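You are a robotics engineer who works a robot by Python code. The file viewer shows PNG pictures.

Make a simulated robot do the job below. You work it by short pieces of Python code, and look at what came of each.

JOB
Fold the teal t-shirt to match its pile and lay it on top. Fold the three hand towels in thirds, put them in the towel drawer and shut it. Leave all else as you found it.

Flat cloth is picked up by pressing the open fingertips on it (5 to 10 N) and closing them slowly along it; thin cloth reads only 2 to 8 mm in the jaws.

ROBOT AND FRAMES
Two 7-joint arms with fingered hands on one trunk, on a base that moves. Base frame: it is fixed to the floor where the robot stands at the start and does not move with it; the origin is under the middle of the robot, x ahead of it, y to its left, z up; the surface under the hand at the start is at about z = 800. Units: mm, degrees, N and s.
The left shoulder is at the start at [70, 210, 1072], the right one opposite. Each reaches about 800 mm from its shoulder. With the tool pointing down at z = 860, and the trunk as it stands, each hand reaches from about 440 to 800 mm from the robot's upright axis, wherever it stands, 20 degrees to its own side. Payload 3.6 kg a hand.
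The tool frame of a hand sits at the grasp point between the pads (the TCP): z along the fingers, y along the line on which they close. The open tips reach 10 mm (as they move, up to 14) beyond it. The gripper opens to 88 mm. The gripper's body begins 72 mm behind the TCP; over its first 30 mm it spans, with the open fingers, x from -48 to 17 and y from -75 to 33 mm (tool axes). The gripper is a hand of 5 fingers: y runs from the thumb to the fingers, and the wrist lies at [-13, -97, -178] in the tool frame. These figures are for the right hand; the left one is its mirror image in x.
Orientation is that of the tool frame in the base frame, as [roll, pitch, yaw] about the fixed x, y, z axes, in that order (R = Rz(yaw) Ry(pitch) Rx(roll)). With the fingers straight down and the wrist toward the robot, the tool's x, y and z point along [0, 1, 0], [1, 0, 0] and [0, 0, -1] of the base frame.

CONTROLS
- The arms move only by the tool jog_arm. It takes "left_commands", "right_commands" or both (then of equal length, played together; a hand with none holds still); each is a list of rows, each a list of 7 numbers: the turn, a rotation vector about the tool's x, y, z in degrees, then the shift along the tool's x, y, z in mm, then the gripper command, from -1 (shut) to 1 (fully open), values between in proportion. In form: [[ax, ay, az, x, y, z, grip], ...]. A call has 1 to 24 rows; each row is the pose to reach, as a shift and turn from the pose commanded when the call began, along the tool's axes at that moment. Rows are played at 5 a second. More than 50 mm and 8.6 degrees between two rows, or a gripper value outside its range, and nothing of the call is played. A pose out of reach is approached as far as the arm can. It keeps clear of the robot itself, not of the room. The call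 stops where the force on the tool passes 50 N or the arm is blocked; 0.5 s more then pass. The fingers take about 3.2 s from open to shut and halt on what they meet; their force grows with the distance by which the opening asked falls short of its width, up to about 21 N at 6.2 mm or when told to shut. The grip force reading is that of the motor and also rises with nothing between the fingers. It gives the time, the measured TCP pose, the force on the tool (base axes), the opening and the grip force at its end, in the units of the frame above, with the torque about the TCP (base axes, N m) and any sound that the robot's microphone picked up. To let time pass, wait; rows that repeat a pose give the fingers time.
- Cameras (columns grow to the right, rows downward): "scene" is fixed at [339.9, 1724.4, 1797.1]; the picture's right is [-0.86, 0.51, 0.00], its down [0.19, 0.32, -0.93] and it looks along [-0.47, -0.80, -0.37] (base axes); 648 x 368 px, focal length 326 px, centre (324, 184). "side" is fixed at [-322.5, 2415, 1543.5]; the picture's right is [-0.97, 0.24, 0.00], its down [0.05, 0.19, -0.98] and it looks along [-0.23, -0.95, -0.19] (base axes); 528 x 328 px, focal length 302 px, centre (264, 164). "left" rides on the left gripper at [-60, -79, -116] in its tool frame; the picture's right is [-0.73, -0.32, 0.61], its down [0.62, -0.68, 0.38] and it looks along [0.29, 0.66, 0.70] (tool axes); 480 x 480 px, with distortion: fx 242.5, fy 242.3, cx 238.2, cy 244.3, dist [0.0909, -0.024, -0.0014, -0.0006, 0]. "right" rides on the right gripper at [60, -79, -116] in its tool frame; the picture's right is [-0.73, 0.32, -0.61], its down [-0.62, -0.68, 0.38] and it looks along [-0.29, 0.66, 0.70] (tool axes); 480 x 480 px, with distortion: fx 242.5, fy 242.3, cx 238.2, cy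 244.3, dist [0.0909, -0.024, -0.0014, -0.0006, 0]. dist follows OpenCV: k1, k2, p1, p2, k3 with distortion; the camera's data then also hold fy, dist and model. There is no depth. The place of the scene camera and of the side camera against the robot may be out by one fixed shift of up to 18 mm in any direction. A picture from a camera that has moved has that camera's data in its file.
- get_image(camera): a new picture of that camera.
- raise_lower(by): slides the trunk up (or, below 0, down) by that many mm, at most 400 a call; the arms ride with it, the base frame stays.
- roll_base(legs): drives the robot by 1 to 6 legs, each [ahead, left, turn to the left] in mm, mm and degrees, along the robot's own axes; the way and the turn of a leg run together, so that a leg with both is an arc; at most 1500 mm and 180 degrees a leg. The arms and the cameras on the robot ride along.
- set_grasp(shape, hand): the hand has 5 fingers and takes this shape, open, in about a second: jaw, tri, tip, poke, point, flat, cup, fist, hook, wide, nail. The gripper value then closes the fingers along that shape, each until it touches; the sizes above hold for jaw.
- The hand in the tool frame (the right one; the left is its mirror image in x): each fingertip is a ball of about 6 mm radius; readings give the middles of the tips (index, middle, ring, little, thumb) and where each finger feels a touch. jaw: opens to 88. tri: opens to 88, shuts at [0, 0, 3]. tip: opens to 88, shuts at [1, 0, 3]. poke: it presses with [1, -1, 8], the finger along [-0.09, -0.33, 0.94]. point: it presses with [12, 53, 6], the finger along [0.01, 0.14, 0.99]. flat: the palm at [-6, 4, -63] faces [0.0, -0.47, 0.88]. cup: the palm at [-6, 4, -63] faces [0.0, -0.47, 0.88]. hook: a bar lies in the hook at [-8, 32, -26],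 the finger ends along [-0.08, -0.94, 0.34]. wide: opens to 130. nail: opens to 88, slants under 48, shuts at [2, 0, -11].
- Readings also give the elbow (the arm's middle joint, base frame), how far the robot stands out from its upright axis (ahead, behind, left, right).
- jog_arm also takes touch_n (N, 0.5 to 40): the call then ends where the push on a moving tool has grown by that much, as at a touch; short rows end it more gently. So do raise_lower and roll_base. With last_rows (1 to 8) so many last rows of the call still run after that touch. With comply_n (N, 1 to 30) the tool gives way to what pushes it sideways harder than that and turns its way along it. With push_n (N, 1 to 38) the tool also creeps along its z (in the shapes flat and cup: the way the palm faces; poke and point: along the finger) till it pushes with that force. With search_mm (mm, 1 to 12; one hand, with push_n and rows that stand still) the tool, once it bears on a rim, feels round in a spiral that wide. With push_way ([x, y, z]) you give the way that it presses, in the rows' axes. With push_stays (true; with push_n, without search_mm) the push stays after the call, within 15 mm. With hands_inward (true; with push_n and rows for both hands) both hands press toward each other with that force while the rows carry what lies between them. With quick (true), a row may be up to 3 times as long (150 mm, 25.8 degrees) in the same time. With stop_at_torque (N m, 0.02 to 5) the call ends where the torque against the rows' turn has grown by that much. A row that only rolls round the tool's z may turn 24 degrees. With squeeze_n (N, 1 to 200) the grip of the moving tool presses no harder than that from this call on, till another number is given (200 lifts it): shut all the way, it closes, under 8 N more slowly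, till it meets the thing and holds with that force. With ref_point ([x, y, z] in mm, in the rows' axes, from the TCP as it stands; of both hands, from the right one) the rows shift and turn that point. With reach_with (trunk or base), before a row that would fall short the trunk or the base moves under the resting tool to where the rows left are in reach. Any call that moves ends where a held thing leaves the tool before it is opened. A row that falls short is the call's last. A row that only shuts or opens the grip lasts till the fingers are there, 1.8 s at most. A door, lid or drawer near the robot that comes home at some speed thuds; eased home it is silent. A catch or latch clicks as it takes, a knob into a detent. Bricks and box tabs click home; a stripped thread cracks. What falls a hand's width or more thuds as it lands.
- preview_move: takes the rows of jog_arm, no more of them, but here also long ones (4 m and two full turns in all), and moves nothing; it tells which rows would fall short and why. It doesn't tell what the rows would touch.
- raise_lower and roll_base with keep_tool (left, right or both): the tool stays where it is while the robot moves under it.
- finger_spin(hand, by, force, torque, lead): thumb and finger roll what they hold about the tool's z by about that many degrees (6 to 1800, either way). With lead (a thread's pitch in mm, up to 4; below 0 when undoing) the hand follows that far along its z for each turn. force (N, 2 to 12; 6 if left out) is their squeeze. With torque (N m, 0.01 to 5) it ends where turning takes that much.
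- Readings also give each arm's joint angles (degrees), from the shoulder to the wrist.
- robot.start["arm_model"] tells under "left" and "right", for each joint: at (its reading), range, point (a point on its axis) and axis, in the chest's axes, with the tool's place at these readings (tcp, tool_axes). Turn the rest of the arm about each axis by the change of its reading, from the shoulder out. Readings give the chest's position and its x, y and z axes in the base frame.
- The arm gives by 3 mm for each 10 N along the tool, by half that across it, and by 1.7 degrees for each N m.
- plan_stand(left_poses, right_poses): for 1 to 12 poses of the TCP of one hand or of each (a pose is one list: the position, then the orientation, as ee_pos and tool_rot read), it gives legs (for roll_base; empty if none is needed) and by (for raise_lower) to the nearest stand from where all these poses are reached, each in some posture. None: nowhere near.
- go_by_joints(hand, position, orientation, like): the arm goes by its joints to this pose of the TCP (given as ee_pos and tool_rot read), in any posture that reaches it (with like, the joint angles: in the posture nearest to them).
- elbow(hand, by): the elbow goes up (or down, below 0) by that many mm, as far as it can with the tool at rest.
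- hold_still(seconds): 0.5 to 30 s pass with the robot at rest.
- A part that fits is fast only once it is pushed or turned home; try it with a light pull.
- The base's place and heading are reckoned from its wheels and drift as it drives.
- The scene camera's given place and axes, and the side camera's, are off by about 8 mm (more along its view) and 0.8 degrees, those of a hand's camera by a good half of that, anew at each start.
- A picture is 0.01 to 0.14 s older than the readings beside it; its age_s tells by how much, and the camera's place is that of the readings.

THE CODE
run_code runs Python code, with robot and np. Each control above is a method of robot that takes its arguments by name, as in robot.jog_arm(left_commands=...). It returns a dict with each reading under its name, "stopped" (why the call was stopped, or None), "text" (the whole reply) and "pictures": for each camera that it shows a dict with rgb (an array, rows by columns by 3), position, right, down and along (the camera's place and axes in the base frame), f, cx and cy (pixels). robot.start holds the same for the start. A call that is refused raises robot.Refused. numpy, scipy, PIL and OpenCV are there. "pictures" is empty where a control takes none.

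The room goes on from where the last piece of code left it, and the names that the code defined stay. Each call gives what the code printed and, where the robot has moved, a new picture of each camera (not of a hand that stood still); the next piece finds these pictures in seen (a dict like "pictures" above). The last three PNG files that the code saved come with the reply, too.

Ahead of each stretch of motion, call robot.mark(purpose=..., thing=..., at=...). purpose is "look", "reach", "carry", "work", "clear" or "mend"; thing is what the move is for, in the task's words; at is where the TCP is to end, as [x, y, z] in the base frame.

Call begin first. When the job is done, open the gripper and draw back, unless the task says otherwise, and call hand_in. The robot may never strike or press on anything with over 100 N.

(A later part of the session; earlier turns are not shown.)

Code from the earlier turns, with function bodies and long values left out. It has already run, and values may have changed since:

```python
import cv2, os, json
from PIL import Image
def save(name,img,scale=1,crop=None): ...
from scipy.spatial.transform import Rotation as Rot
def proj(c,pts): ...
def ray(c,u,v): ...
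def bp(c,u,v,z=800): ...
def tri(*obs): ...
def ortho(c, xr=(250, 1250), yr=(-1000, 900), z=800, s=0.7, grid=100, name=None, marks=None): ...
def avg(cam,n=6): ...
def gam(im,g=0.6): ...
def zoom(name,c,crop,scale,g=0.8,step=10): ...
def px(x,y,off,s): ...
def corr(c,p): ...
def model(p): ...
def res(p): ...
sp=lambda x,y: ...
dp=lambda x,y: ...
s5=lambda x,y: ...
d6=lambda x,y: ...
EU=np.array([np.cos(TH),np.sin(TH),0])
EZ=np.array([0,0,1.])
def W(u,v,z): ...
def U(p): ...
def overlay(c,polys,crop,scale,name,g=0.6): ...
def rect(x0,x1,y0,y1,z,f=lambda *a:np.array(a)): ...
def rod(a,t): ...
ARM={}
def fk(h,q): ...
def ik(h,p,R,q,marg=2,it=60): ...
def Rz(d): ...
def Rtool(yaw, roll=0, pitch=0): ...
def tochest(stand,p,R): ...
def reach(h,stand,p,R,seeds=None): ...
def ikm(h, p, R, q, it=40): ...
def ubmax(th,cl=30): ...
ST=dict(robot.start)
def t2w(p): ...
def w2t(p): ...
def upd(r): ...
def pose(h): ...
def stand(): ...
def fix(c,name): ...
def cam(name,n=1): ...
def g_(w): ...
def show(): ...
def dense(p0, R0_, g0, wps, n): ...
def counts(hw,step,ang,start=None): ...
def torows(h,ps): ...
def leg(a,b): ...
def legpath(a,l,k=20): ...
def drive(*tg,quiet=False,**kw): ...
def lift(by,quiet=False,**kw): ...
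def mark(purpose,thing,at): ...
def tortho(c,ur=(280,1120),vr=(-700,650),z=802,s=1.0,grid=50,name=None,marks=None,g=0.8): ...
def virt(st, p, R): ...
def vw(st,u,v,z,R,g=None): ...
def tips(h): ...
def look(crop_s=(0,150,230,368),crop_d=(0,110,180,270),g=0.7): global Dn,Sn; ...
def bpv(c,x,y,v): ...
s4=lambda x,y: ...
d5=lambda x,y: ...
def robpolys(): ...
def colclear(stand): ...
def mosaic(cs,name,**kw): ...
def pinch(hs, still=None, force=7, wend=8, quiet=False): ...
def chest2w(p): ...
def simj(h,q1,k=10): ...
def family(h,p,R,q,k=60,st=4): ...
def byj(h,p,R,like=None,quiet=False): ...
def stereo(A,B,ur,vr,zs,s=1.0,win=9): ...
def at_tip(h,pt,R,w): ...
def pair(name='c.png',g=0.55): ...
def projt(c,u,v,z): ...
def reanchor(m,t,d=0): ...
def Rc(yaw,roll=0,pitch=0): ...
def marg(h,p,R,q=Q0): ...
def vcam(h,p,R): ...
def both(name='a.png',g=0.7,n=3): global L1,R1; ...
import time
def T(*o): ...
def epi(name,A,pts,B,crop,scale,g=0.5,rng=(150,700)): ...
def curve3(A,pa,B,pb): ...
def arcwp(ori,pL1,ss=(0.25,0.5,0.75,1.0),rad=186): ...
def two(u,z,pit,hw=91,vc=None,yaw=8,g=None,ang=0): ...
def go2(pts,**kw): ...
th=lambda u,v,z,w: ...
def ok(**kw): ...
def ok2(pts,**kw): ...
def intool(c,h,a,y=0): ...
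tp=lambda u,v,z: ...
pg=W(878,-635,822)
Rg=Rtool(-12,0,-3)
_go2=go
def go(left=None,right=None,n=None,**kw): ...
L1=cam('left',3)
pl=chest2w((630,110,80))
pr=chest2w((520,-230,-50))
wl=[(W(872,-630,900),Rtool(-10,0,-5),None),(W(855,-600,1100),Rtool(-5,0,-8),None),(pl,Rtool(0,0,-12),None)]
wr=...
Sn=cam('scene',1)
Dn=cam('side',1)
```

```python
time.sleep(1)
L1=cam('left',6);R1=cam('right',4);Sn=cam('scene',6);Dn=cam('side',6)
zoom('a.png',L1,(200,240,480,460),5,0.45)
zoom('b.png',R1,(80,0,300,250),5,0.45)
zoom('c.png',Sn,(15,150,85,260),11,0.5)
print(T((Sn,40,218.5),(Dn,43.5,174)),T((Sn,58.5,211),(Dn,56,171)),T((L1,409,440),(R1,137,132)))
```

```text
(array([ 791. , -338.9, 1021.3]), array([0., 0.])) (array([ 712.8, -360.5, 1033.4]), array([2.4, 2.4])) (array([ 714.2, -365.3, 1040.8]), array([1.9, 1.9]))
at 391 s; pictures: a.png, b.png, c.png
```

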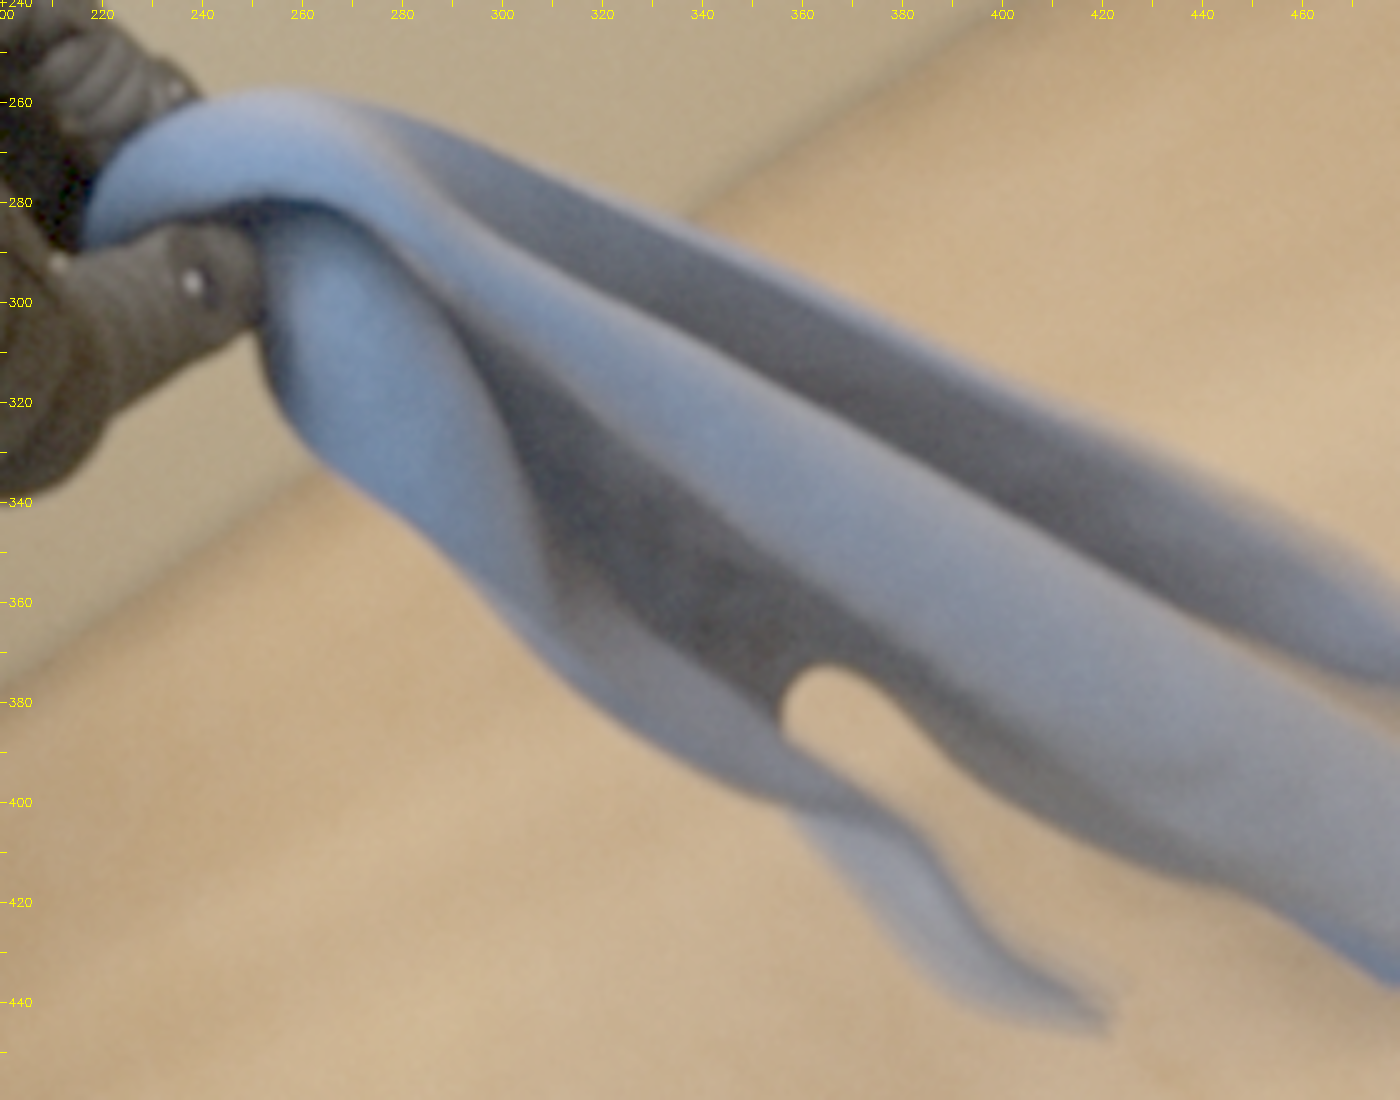

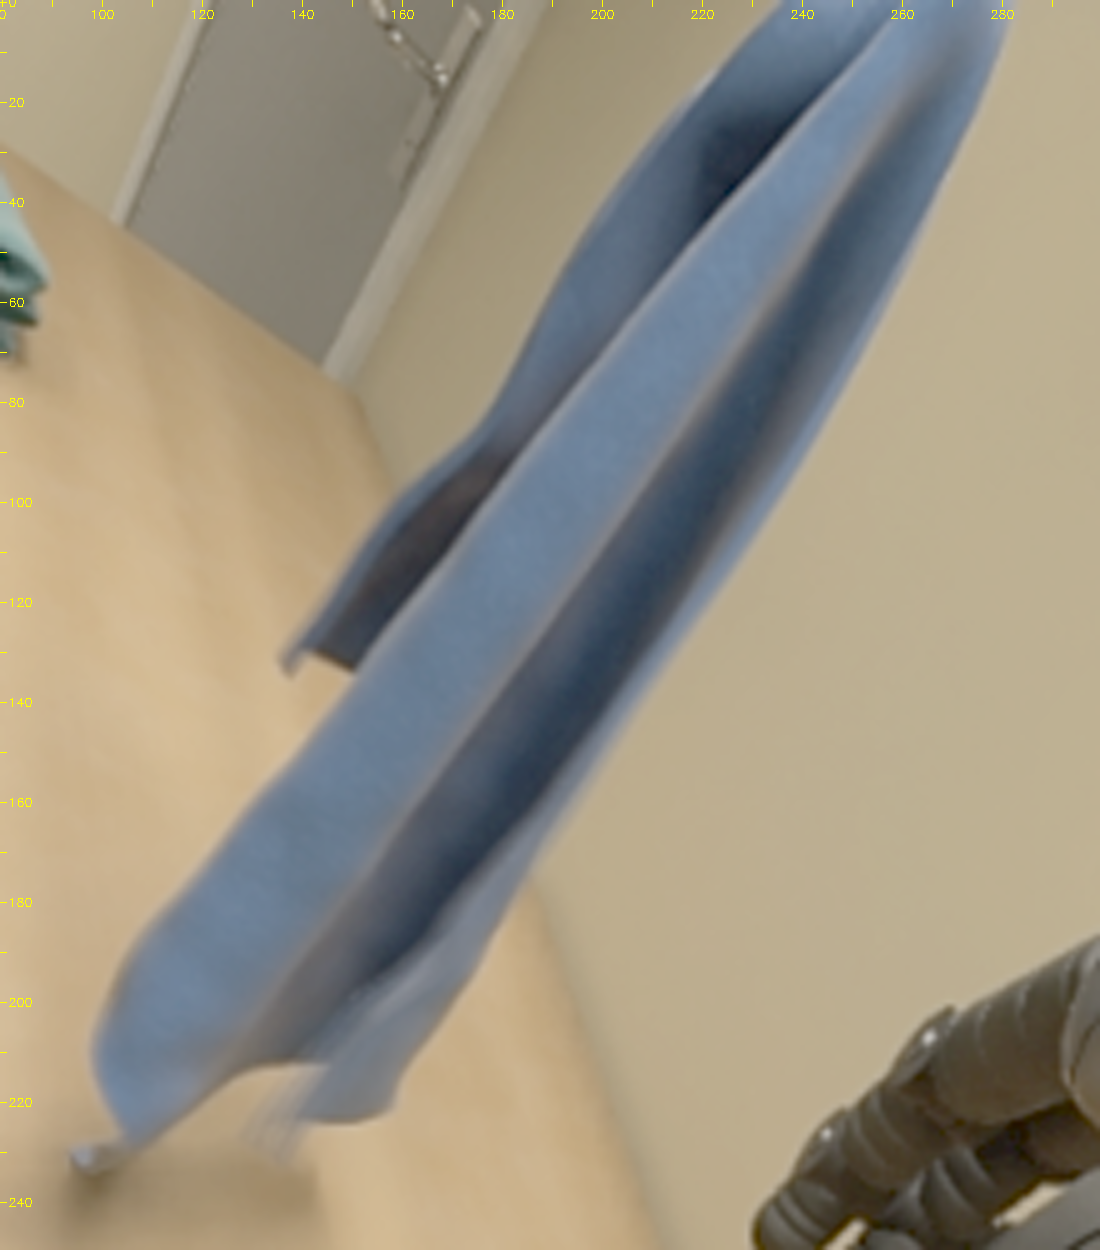

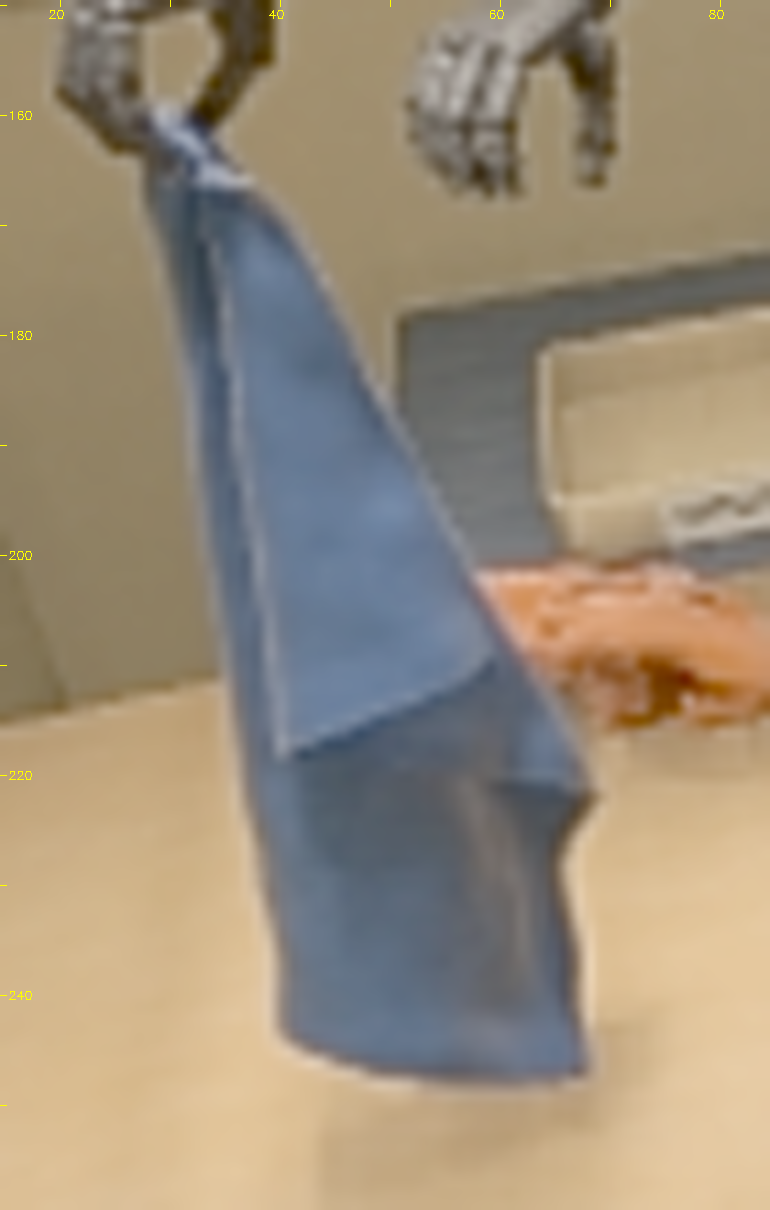

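```python
qL=ST['left_joint angles']
for y in(50,-30,-100):
    for x in(560,640):
        print('left',x,y,[(yaw,pit,int(marg('left',(x,y,80),Rc(yaw,0,pit),qL)[0])) for yaw in(35,50,65) for pit in(-12,-30)])
QR1=[126,22,-141,114,156,38,50];QR2=[113,71,-100,107,115,-49,-18]
for y in(30,-50,-130):
    for x in(540,620):
        print('right',x,y,[(yaw,[int(marg('left',(x,-y,-170),Rc(-yaw,-76,0),q)[0]) for q in(QR1,QR2)]) for yaw in(-20,-35,-50,-65,-80)])
```

```text
left 560 50 [(35, -12, 7), (35, -30, 7), (50, -12, -2), (50, -30, 0), (65, -12, -37), (65, -30, -46)]
left 640 50 [(35, -12, 5), (35, -30, 7), (50, -12, -16), (50, -30, -12), (65, -12, -51), (65, -30, -57)]
left 560 -30 [(35, -12, 3), (35, -30, 3), (50, -12, -19), (50, -30, -28), (65, -12, -53), (65, -30, -68)]
left 640 -30 [(35, -12, -7), (35, -30, 1), (50, -12, -36), (50, -30, -39), (65, -12, -71), (65, -30, -76)]
left 560 -100 [(35, -12, -17), (35, -30, -21), (50, -12, -48), (50, -30, -60), (65, -12, -79), (65, -30, -99)]
left 640 -100 [(35, -12, -35), (35, -30, -29), (50, -12, -64), (50, -30, -68), (65, -12, -97), (65, -30, -117)]
right 540 30 [(-20, [3, 28]), (-35, [1, 26]), (-50, [19, 19]), (-65, [10, 10]), (-80, [1, 1])]
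right 620 30 [(-20, [7, 6]), (-35, [-7, 32]), (-50, [17, 22]), (-65, [12, 12]), (-80, [3, 2])]
right 540 -50 [(-20, [13, 13]), (-35, [0, 19]), (-50, [11, 19]), (-65, [16, 16]), (-80, [8, 8])]
right 620 -50 [(-20, [16, 16]), (-35, [-6, 36]), (-50, [6, 26]), (-65, [18, 18]), (-80, [9, 9])]
right 540 -130 [(-20, [22, 22]), (-35, [7, 17]), (-50, [2, 15]), (-65, [17, 17]), (-80, [13, 14])]
right 620 -130 [(-20, [28, 28]), (-35, [7, 7]), (-50, [-6, 30]), (-65, [15, 22]), (-80, [15, 15])]
at 391 s; pictures: none, as the robot has not moved
```

```python
def simpath(h,wps,q=None,start=None,k=8):
    q=np.array(q if q is not None else ST[h+'_joint angles'],float);st=stand();lo,hi=ARM[h]['lim'].T;out=[]
    D=dense(*(start or pose(h)),0,[(p,R,None) for p,R,g in wps],[k]*len(wps))
    for i,(p,R,g) in enumerate(D):
        q,e=ik(h,*tochest(st,p,R),q,marg=1)
        if i%k==k-1 or e>3:print(i//k,q.round(),'err',round(e),'m',round(np.minimum(q-lo,hi-q).min()))
        if e>3:break
    return q
pl2=chest2w((590,50,15));Dp=pl2+W(-46,-7,-264)
Rg=Rtool(-43,76,0);pg=Dp+Rg[:,2]*30+Rg[:,0]*25;pre=pg-Rg[:,2]*100
pc,Rcc=tochest(stand(),pg,Rg)
for s in(QR1,QR2):print(ikm('right',pc,Rcc,s))
simpath('right',[(pre,Rg,None),(pg,Rg,None)])
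print(ok(right=[(pre,Rg,None),(pg,Rg,None)]))
```

```text
(array([ 19.4,   2.8, -45.6, 100.4, 142.1,  51.8, -47.7]), np.float64(0.29601333467778834), np.float64(21.87566577235677))
(array([ 21.4,   4.6, -48.1, 100.4, -37.4, -53.5, 135.1]), np.float64(0.07601864859527648), np.float64(27.519931625362688))
0 [ 41.  33. -77. 124. -28. -76. 160.] err 0 m 5
1 [ 45.  17. -77. 100. -28. -69. 162.] err 0 m 10
True
at 393 s; pictures: scene, side
```

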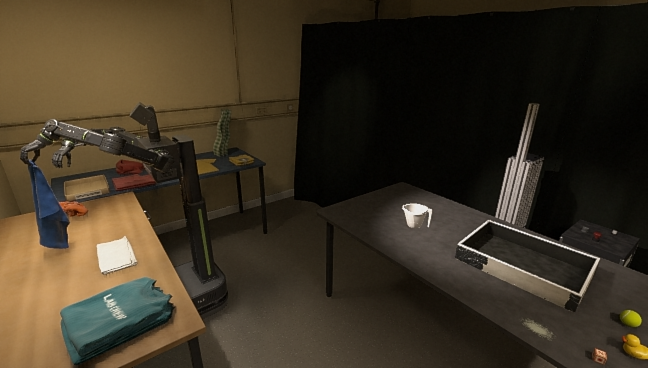

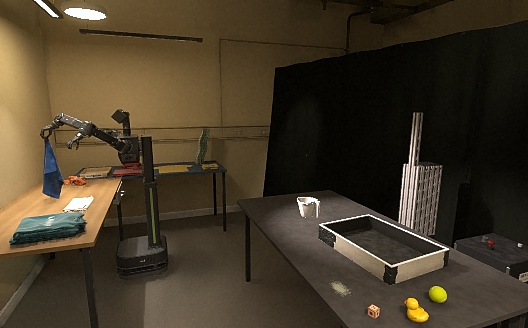

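```python
print(U(chest2w(fk('right',[45,17,-77,100,-28,-69,162])[2][3])).round())
wl=[(chest2w((590,50,75)),Rtool(30,0,-20),None),(pl2,None,None)]
mid=dense(*pose('right'),0,[(pre,Rg,None)],[8])[5]
wr=[(mid[0]-EU*25,mid[1],None),(pre,Rg,None)]
mark('reach','hand towel (blue)',pg)
if ok(left=wl,right=wr):go(left=wl,right=wr,n=[12,4]);time.sleep(1.5)
both(g=0.5,n=3)
Sn=cam('scene',3);Dn=cam('side',3)
Image.fromarray(np.hstack([cv2.resize(gam(Sn['rgb'],0.6)[140:270,20:110],None,fx=7,fy=7,interpolation=cv2.INTER_CUBIC),cv2.resize(gam(Dn['rgb'],0.7)[120:211,30:100],None,fx=10,fy=10,interpolation=cv2.INTER_CUBIC)])).save('c.png')
```

```text
[ 413. -759. 1013.]
t 397.8 stopped None stand [ 126.4 -488.6    0.2 1221.3]
left [ 716.2 -436.  1236.3] yaw 30 z [0.29, 0.17, -0.94] F [ 1.1  0.2 -1. ] w 4.7 gf 21.1 q [141, 5, -129, 90, 86, -75, 105]
right [ 628.4 -488.6 1012.7] yaw -43 z [0.66, 0.71, -0.24] F [-0.8  0.5  3.5] w 45.5 gf 0.0 q [34, 30, -70, 124, -30, -74, 153]
at 400 s; pictures: scene, right, left, side, a.png, c.png
```

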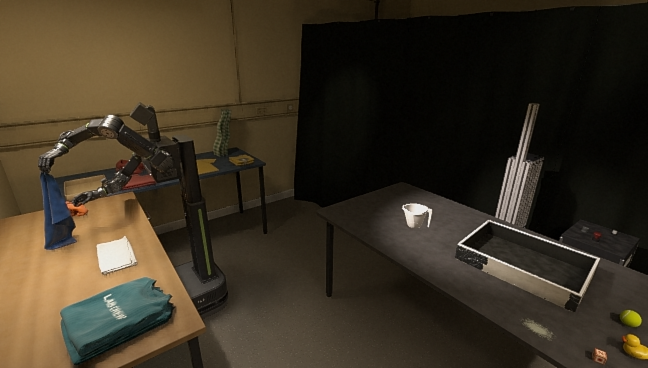

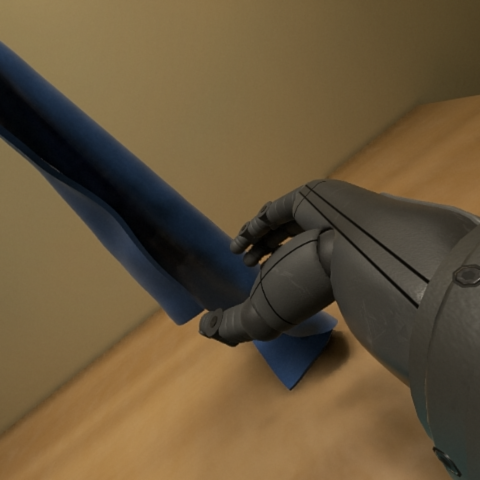

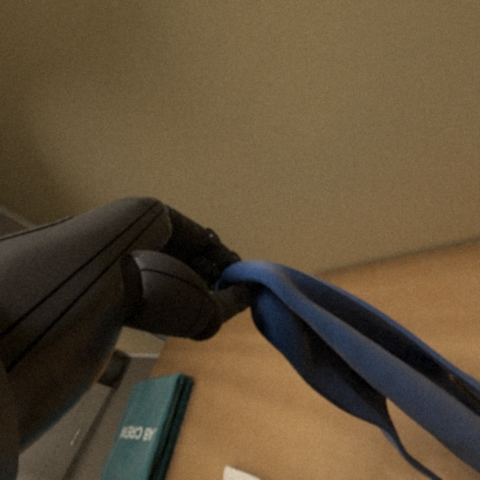

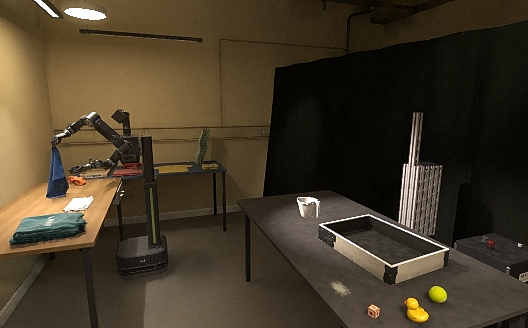

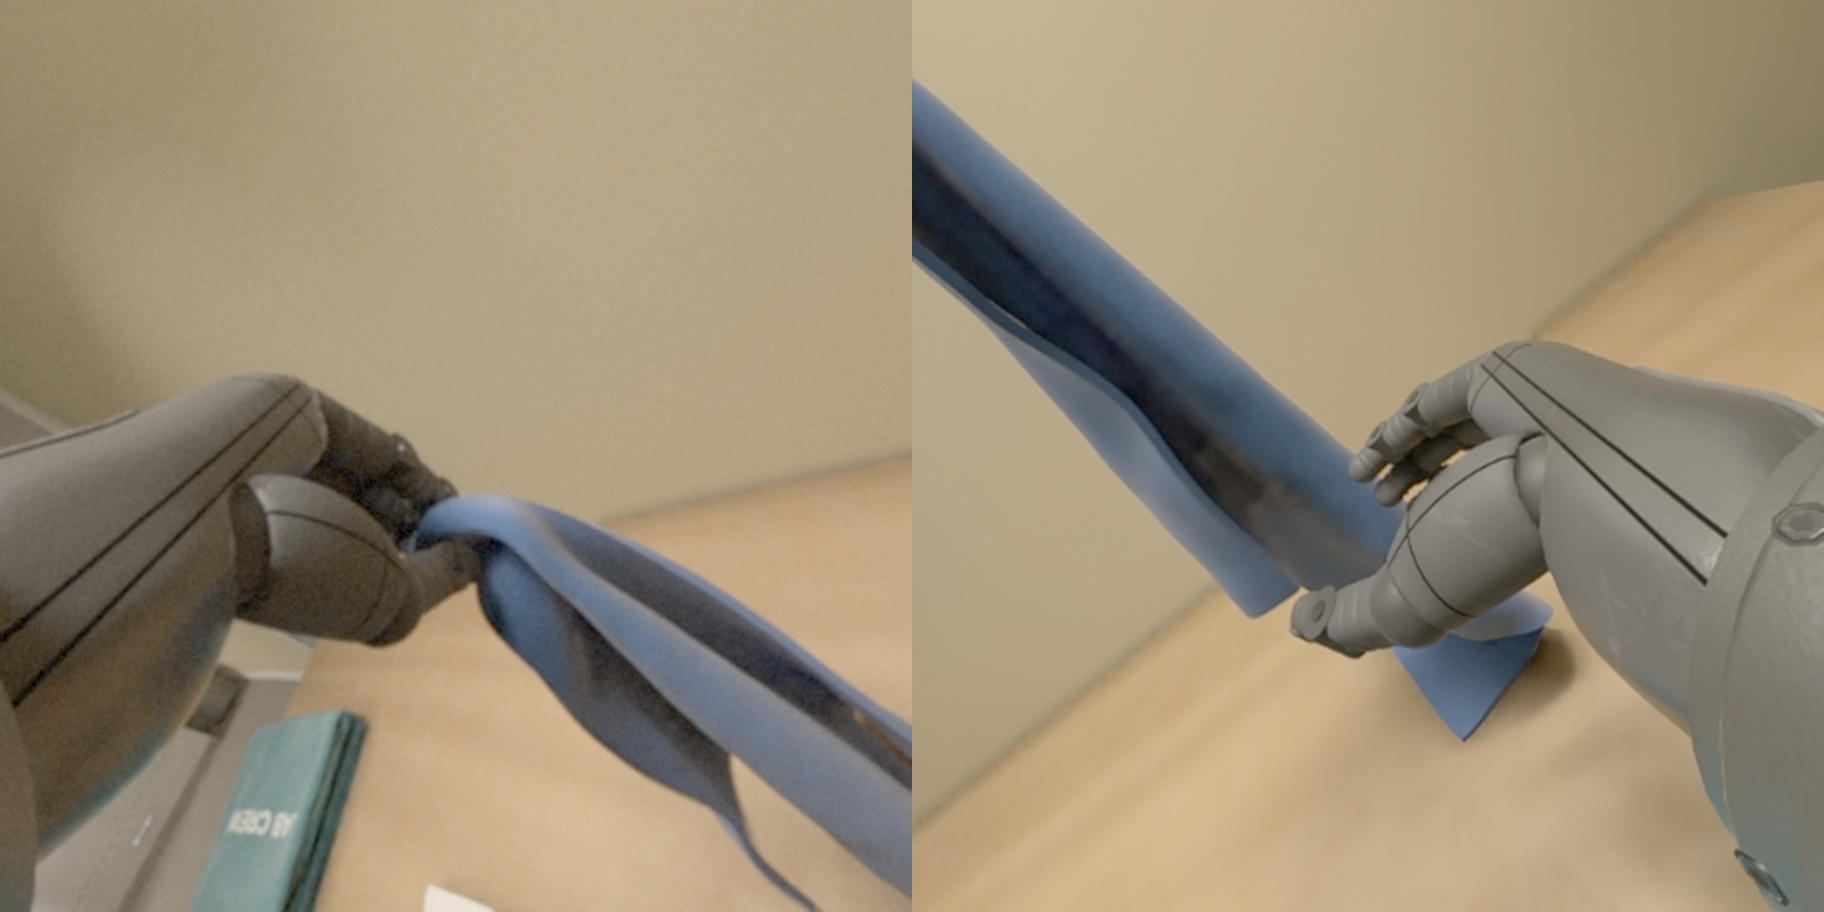

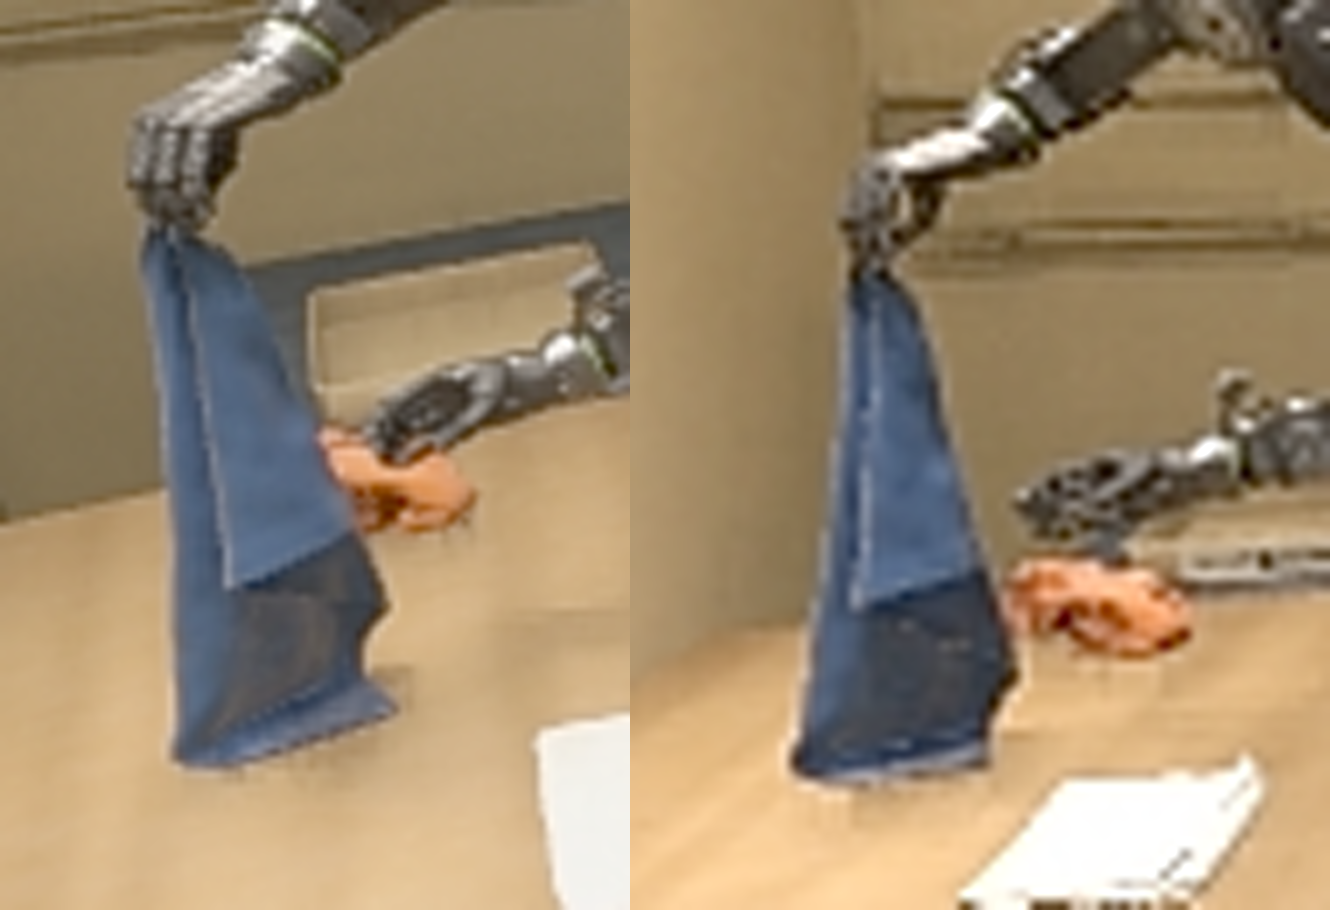

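```python
L1=cam('left',8);R1=cam('right',5)
zoom('a.png',R1,(60,150,280,370),5,0.4);zoom('b.png',L1,(300,330,480,480),6,0.45)
eL=[(280,355),(310,385),(345,410),(378,426),(390,445),(405,463),(420,475),(440,490)]
curve3(R1,[(70,182),(100,200),(125,222),(145,252),(172,278),(200,305)],L1,eL)
print(T((R1,180,325),(Sn,52.5,224)),T((R1,204,309),(Sn,70.5,215.5)))
```

```text
(70, 182) [367. 421.] [ 689. -449. 1108.] 0.0
(100, 200) [391. 446.] [ 680. -456. 1090.] 0.0
(125, 222) [408. 465.] [ 674. -458. 1071.] 0.0
(145, 252) [412. 469.] [ 675. -452. 1047.] 0.0
(172, 278) [427. 481.] [ 673. -452. 1019.] 0.1
(200, 305) [440. 490.] [ 672. -451.  986.] 1.1
(array([ 752.3, -399.2,  943. ]), array([11.2, 11.2])) (array([ 683. , -445.5,  964.7]), array([6.6, 6.6]))
at 400 s; pictures: a.png, b.png
```

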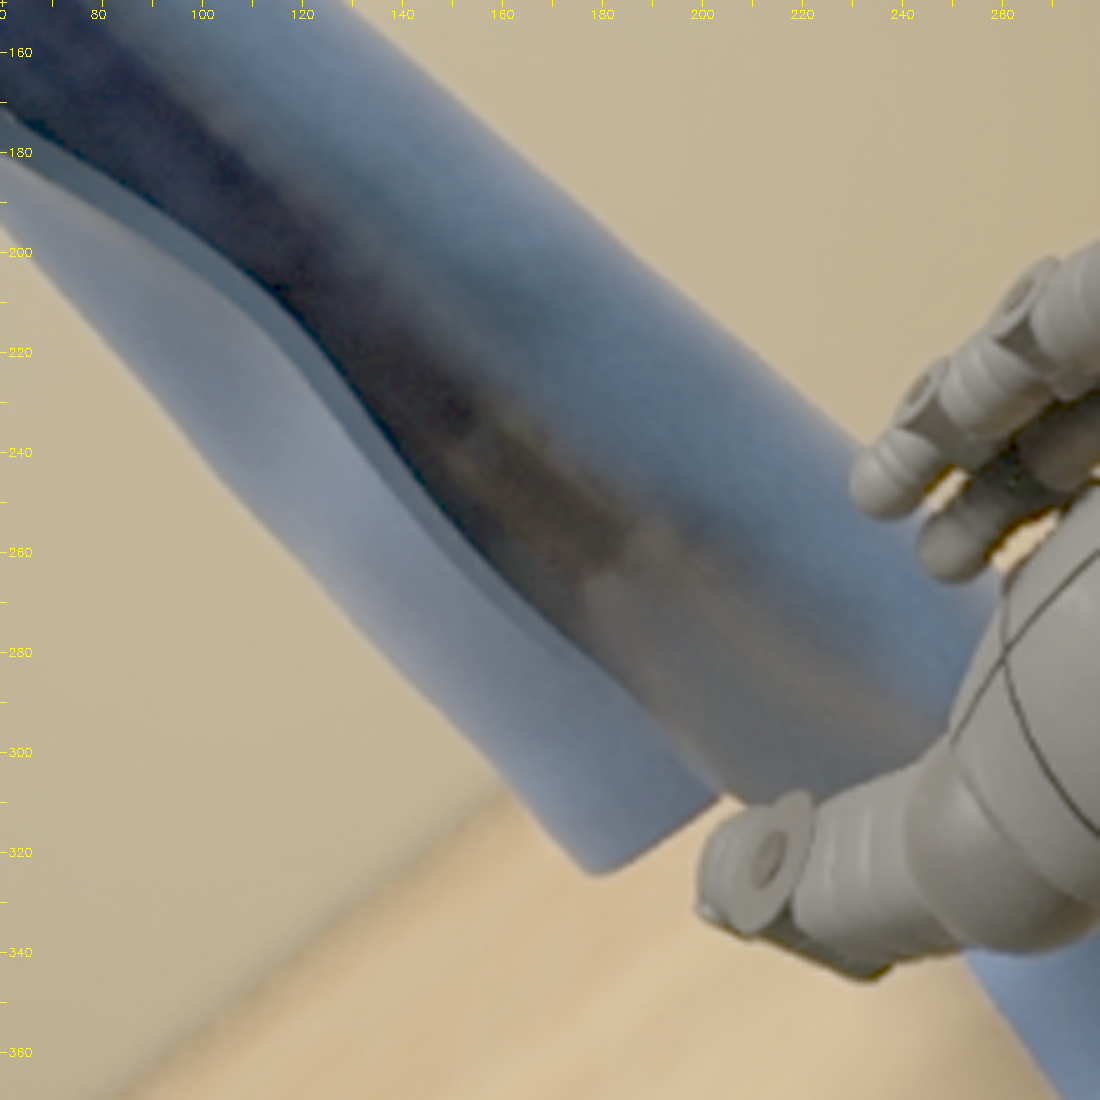

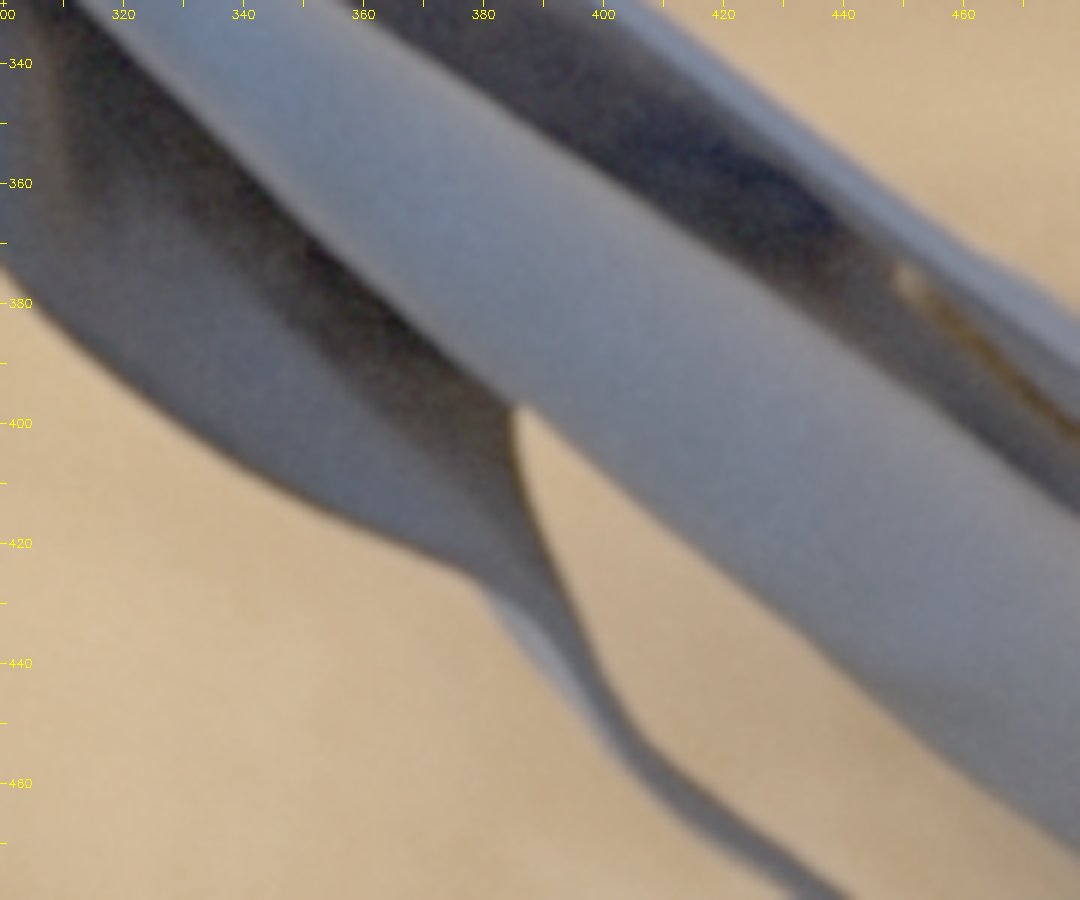

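```python
for z in(965,972,980):print(z,'D',U(bp(R1,204,309,z)).round(),proj(L1,bp(R1,204,309,z)).round(),'pleat',U(bp(R1,180,325,z-17)).round(),proj(L1,bp(R1,180,325,z-17)).round())
print('bottom edge',[U(bp(L1,*a,965)).round() for a in[(386,400),(393,435),(410,460),(435,479)]])
print('next layer',[U(bp(L1,*a,990)).round() for a in[(386,397),(420,425),(450,452),(479,472)]])
print([U(t).round() for t in tips('right')])
```

```text
965 D [ 694. -445.  965.] [436. 459.] pleat [ 725. -406.  948.] [393. 417.]
972 D [ 684. -448.  972.] [440. 474.] pleat [ 714. -410.  955.] [396. 428.]
980 D [ 672. -452.  980.] [445. 492.] pleat [ 702. -416.  963.] [400. 441.]
bottom edge [array([ 737., -407.,  965.]), array([ 706., -410.,  965.]), array([ 688., -423.,  965.]), array([ 679., -442.,  965.])]
next layer [array([ 734., -417.,  990.]), array([ 715., -444.,  990.]), array([ 699., -463.,  990.]), array([ 690., -480.,  990.])]
[array([ 653., -505., 1017.]), array([ 651., -507., 1003.]), array([ 647., -514.,  990.]), array([ 638., -524.,  981.]), array([ 608., -467., 1012.])]
at 400 s; pictures: none, as the robot has not moved
```

```python
Rg=Rtool(-36,76,0);tm=np.array(ST['right_fingertips'][1]);tp=lambda u,v,z:W(u,v,z)-Rg@tm
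wr=[(tp(673,-474,997),Rg,None),(tp(686,-453,994),None,None),(tp(700,-430,992),None,None)]
mark('reach','hand towel (blue)',wr[-1][0])
if ok(right=wr):go(right=wr,n=[2,2,2])
L1=cam('left',3);R1=cam('right',2)
zoom('a.png',R1,(60,120,340,400),4,0.4);zoom('b.png',L1,(300,330,480,480),6,0.45)
```

```text
t 401.8 stopped None stand [ 126.4 -488.6    0.2 1220.6]
left [ 716.1 -435.7 1236.4] yaw 30 z [0.29, 0.17, -0.94] F [ 1.1  0.4 -1.3] w 4.7 gf 21.1 q [142, 5, -129, 90, 86, -75, 105]
right [ 675.2 -413.5 1002.9] yaw -36 z [0.57, 0.79, -0.24] F [-0.8  0.6  3.5] w 45.5 gf 0.0 q [38, 18, -68, 107, -27, -61, 150]
at 402 s; pictures: scene, right, side, a.png, b.png
```

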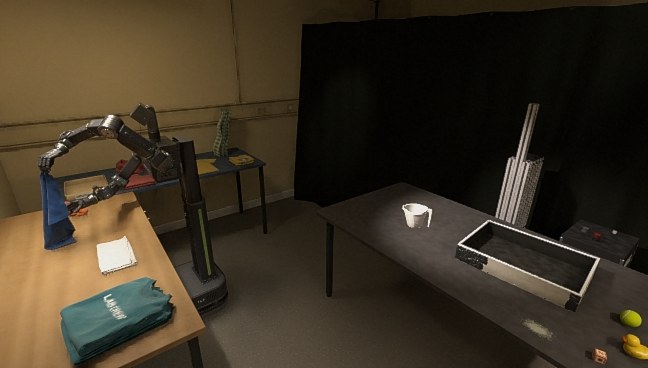

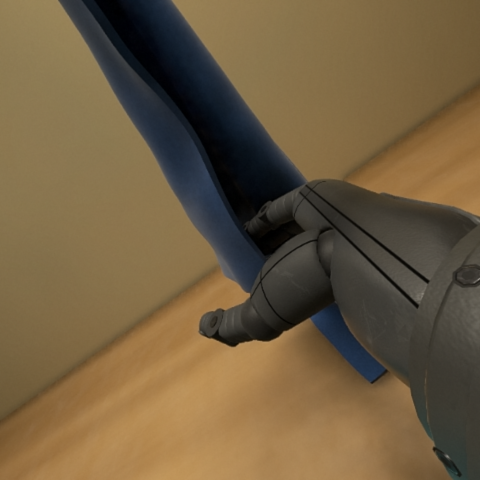

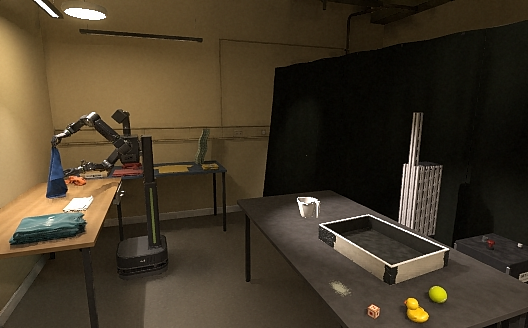

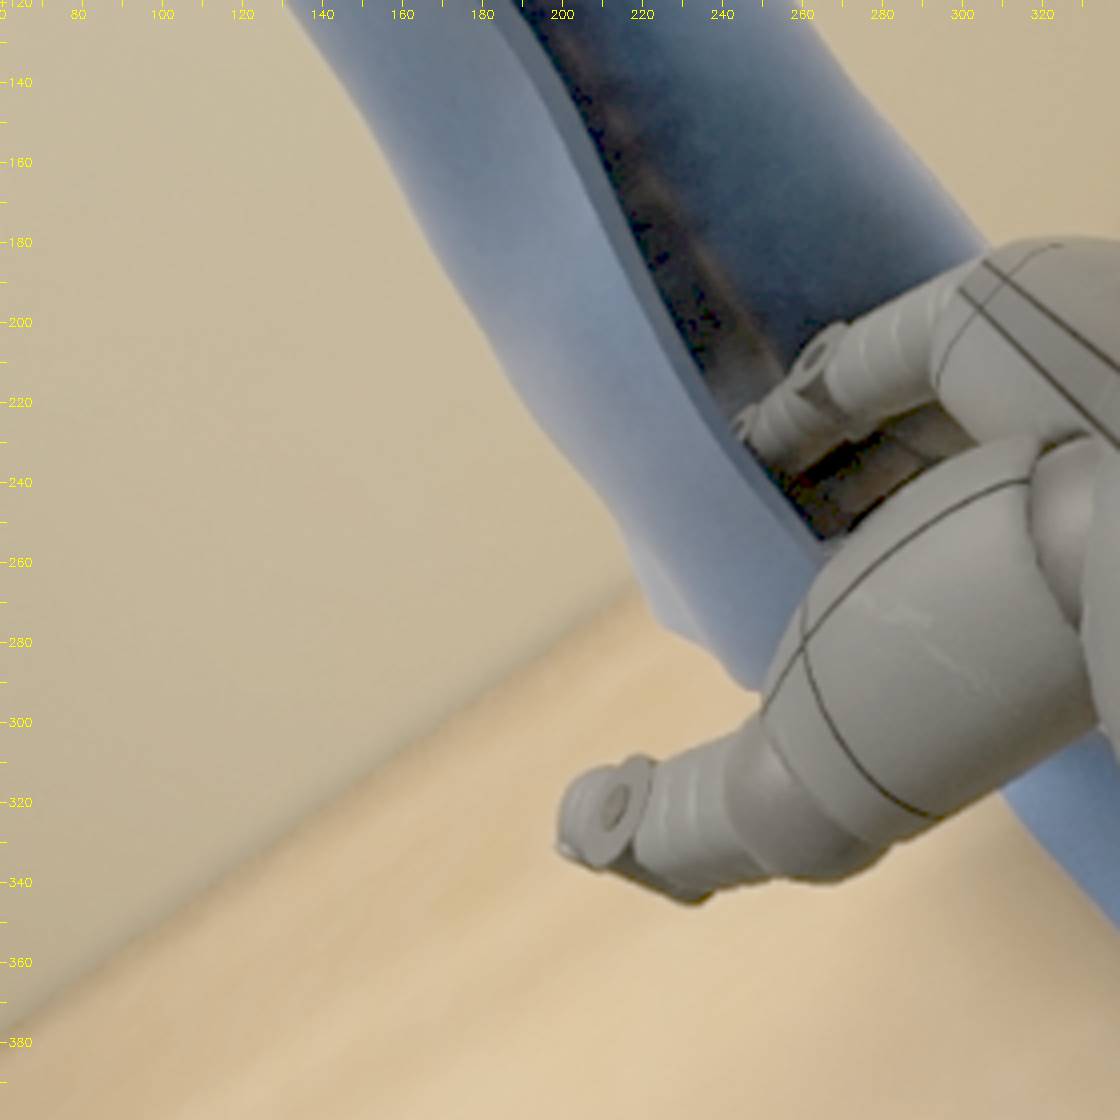

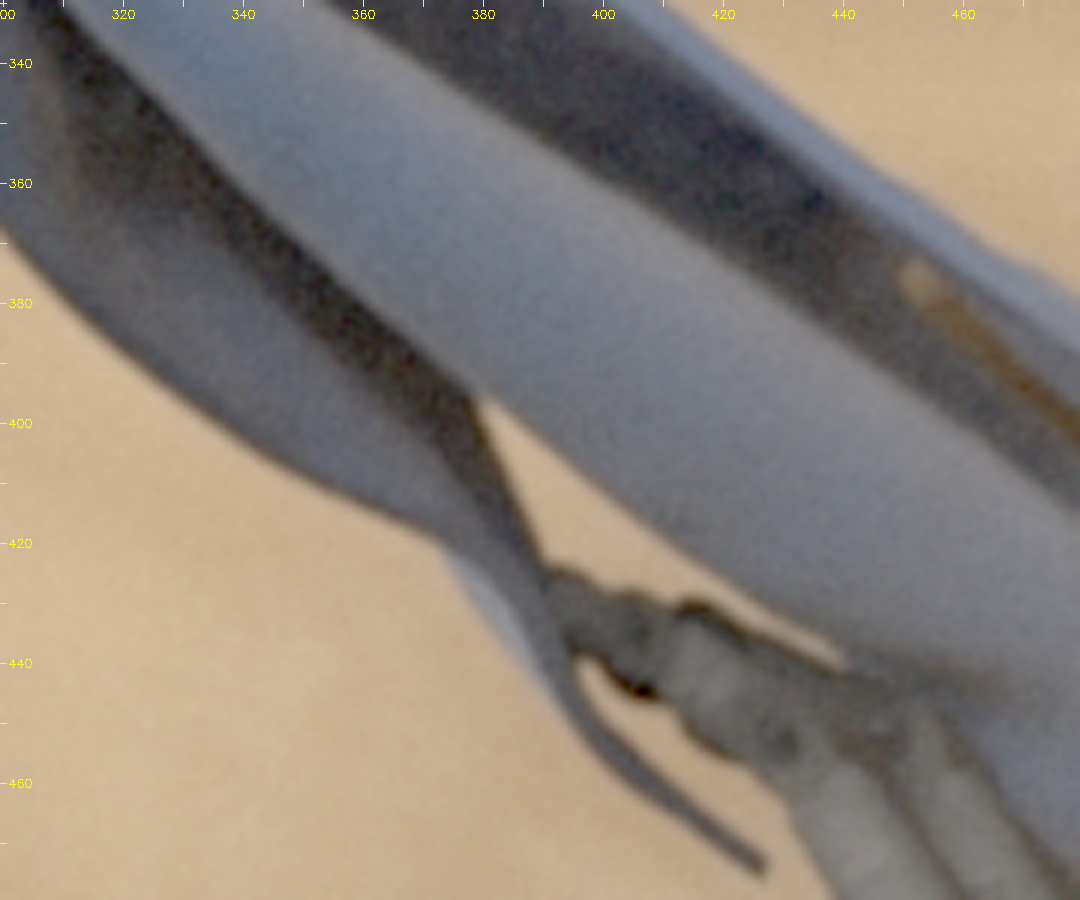

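```python
p,R=pose('right')
go(right=[(p+R[:,1]*12,None,g_(14)),(p+R[:,1]*14,None,-1),(None,None,-1)],n=[5,1,2])
R1=cam('right',2);zoom('a.png',R1,(60,120,340,400),3,0.4)
pL0,RL0=pose('left');pR0,RR0=pose('right');print(U(pR0)-U(pL0),np.linalg.norm(pR0-pL0))
def slerp(Ra,Rb,s):return Ra@Rot.from_rotvec(Rot.from_matrix(Ra.T@Rb).as_rotvec()*s).as_matrix()
pR1=chest2w((600,-60,20));wl=[];wr=[]
for ph,sr,sl in((30,0.25,0.0),(60,0.55,0.05),(90,0.85,0.25),(120,1,0.55),(148,1,0.85)):
    pr_=pR0+(pR1-pR0)*sr;du=27*(1-min(1,ph/90))-15*max(0,ph-90)/58;rr=np.sqrt(226**2-du**2);a=np.radians(ph)
    wr.append((pr_,slerp(RR0,Rtool(0,0,-10),sr),None));wl.append((pr_+W(du,rr*np.sin(a),rr*np.cos(a)),slerp(RL0,Rtool(25,-76,0),sl),None))
print(ok(left=wl,right=wr));simpath('left',wl);simpath('right',wr)
```

```text
t 404.2 stopped None stand [ 126.4 -488.6    0.2 1220.6]
left [ 716.3 -435.6 1236.2] yaw 30 z [0.29, 0.17, -0.94] F [ 0.9  0.1 -1.2] w 4.7 gf 21.4 q [141, 5, -129, 90, 86, -75, 105]
right [ 686.8 -421.7 1002.7] yaw -36 z [0.57, 0.79, -0.24] F [-1.2  0.8  3.6] w 0.0 gf 21.0 q [39, 19, -67, 106, -26, -59, 150]
[ -29.6   13.9 -233.5] 235.77932479333296
True
0 [ 146.   18. -134.   97.   83.  -71.   99.] err 0 m 10
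1 [ 147.   26. -137.  102.   78.  -66.  100.] err 0 m 10
2 [ 143.   35. -137.  109.   68.  -56.  114.] err 0 m 10
3 [ 126.   44. -132.  117.   38.  -46.  145.] err 0 m 15
4 [  90.   45. -111.  114.   -1.  -46.  171.] err 0 m 1
0 [ 55.  27. -68. 113.   3. -68. 127.] err 0 m 13
1 [ 75.  30. -67. 111.  32. -78. 101.] err 0 m 3
2 [102.  30. -81.  99.  58. -80.  79.] err 0 m 1
3 [113.  27. -90.  90.  69. -80.  66.] err 0 m 1
4 [113.  27. -90.  90.  69. -80.  66.] err 0 m 1
at 405 s; pictures: scene, right, side, a.png
```

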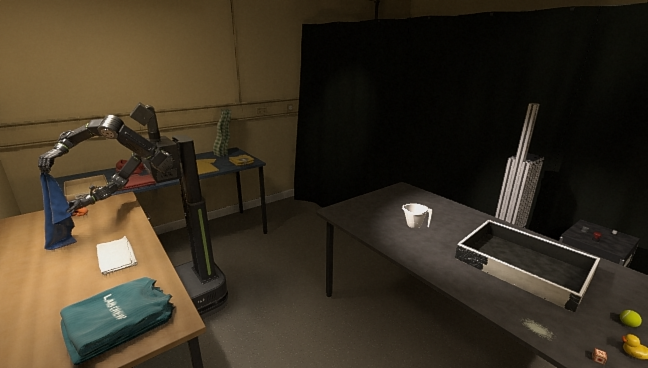

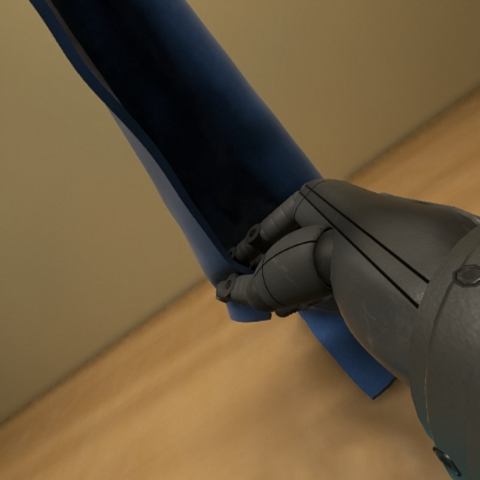

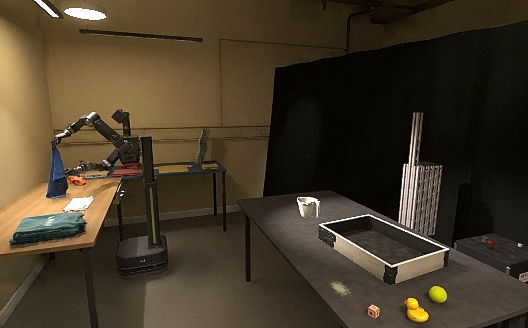

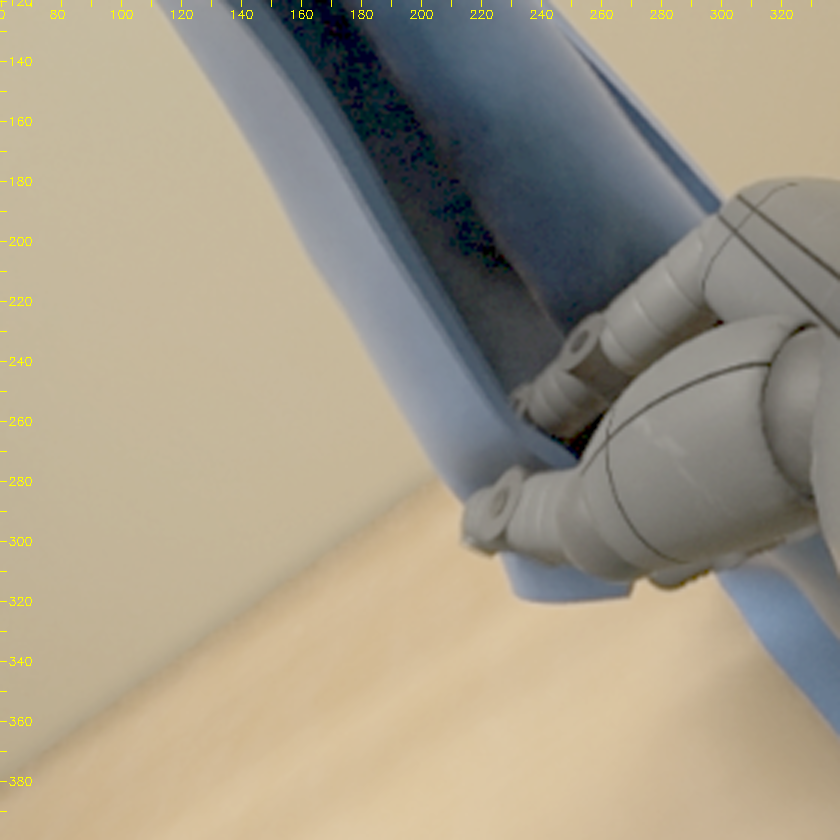

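```python
wl2=list(wl);wr2=list(wr)
wr2[0]=(wr[0][0]-EU*30,wr[0][1],None);wr2[1]=(wr[1][0]-EU*20,wr[1][1],None)
mark('work','hand towel (blue)',wr2[2][0])
if ok(left=wl2,right=wr2):go(left=wl2[:3],right=wr2[:3],n=[4,4,4])
both(g=0.45,n=1)
Sn=cam('scene',1);Dn=cam('side',1)
Image.fromarray(np.hstack([cv2.resize(gam(Sn['rgb'],0.6)[140:270,20:110],None,fx=7,fy=7,interpolation=cv2.INTER_CUBIC),cv2.resize(gam(Dn['rgb'],0.7)[120:211,30:100],None,fx=10,fy=10,interpolation=cv2.INTER_CUBIC)])).save('c.png')
```

```text
t 409.3 stopped None stand [ 126.4 -488.6    0.2 1220.5]
left [ 720.7 -302.5 1204.8] yaw 31 z [0.38, -0.16, -0.91] F [0.4 0.3 0.1] w 3.9 gf 21.0 q [138, 41, -129, 111, 65, -63, 111]
right [ 720.5 -528.1 1204.3] yaw -6 z [0.21, 0.18, -0.96] F [-0.2  0.4 -0.4] w 0.0 gf 21.1 q [106, 29, -86, 99, 61, -77, 81]
at 411 s; pictures: scene, right, left, side, a.png, c.png
```

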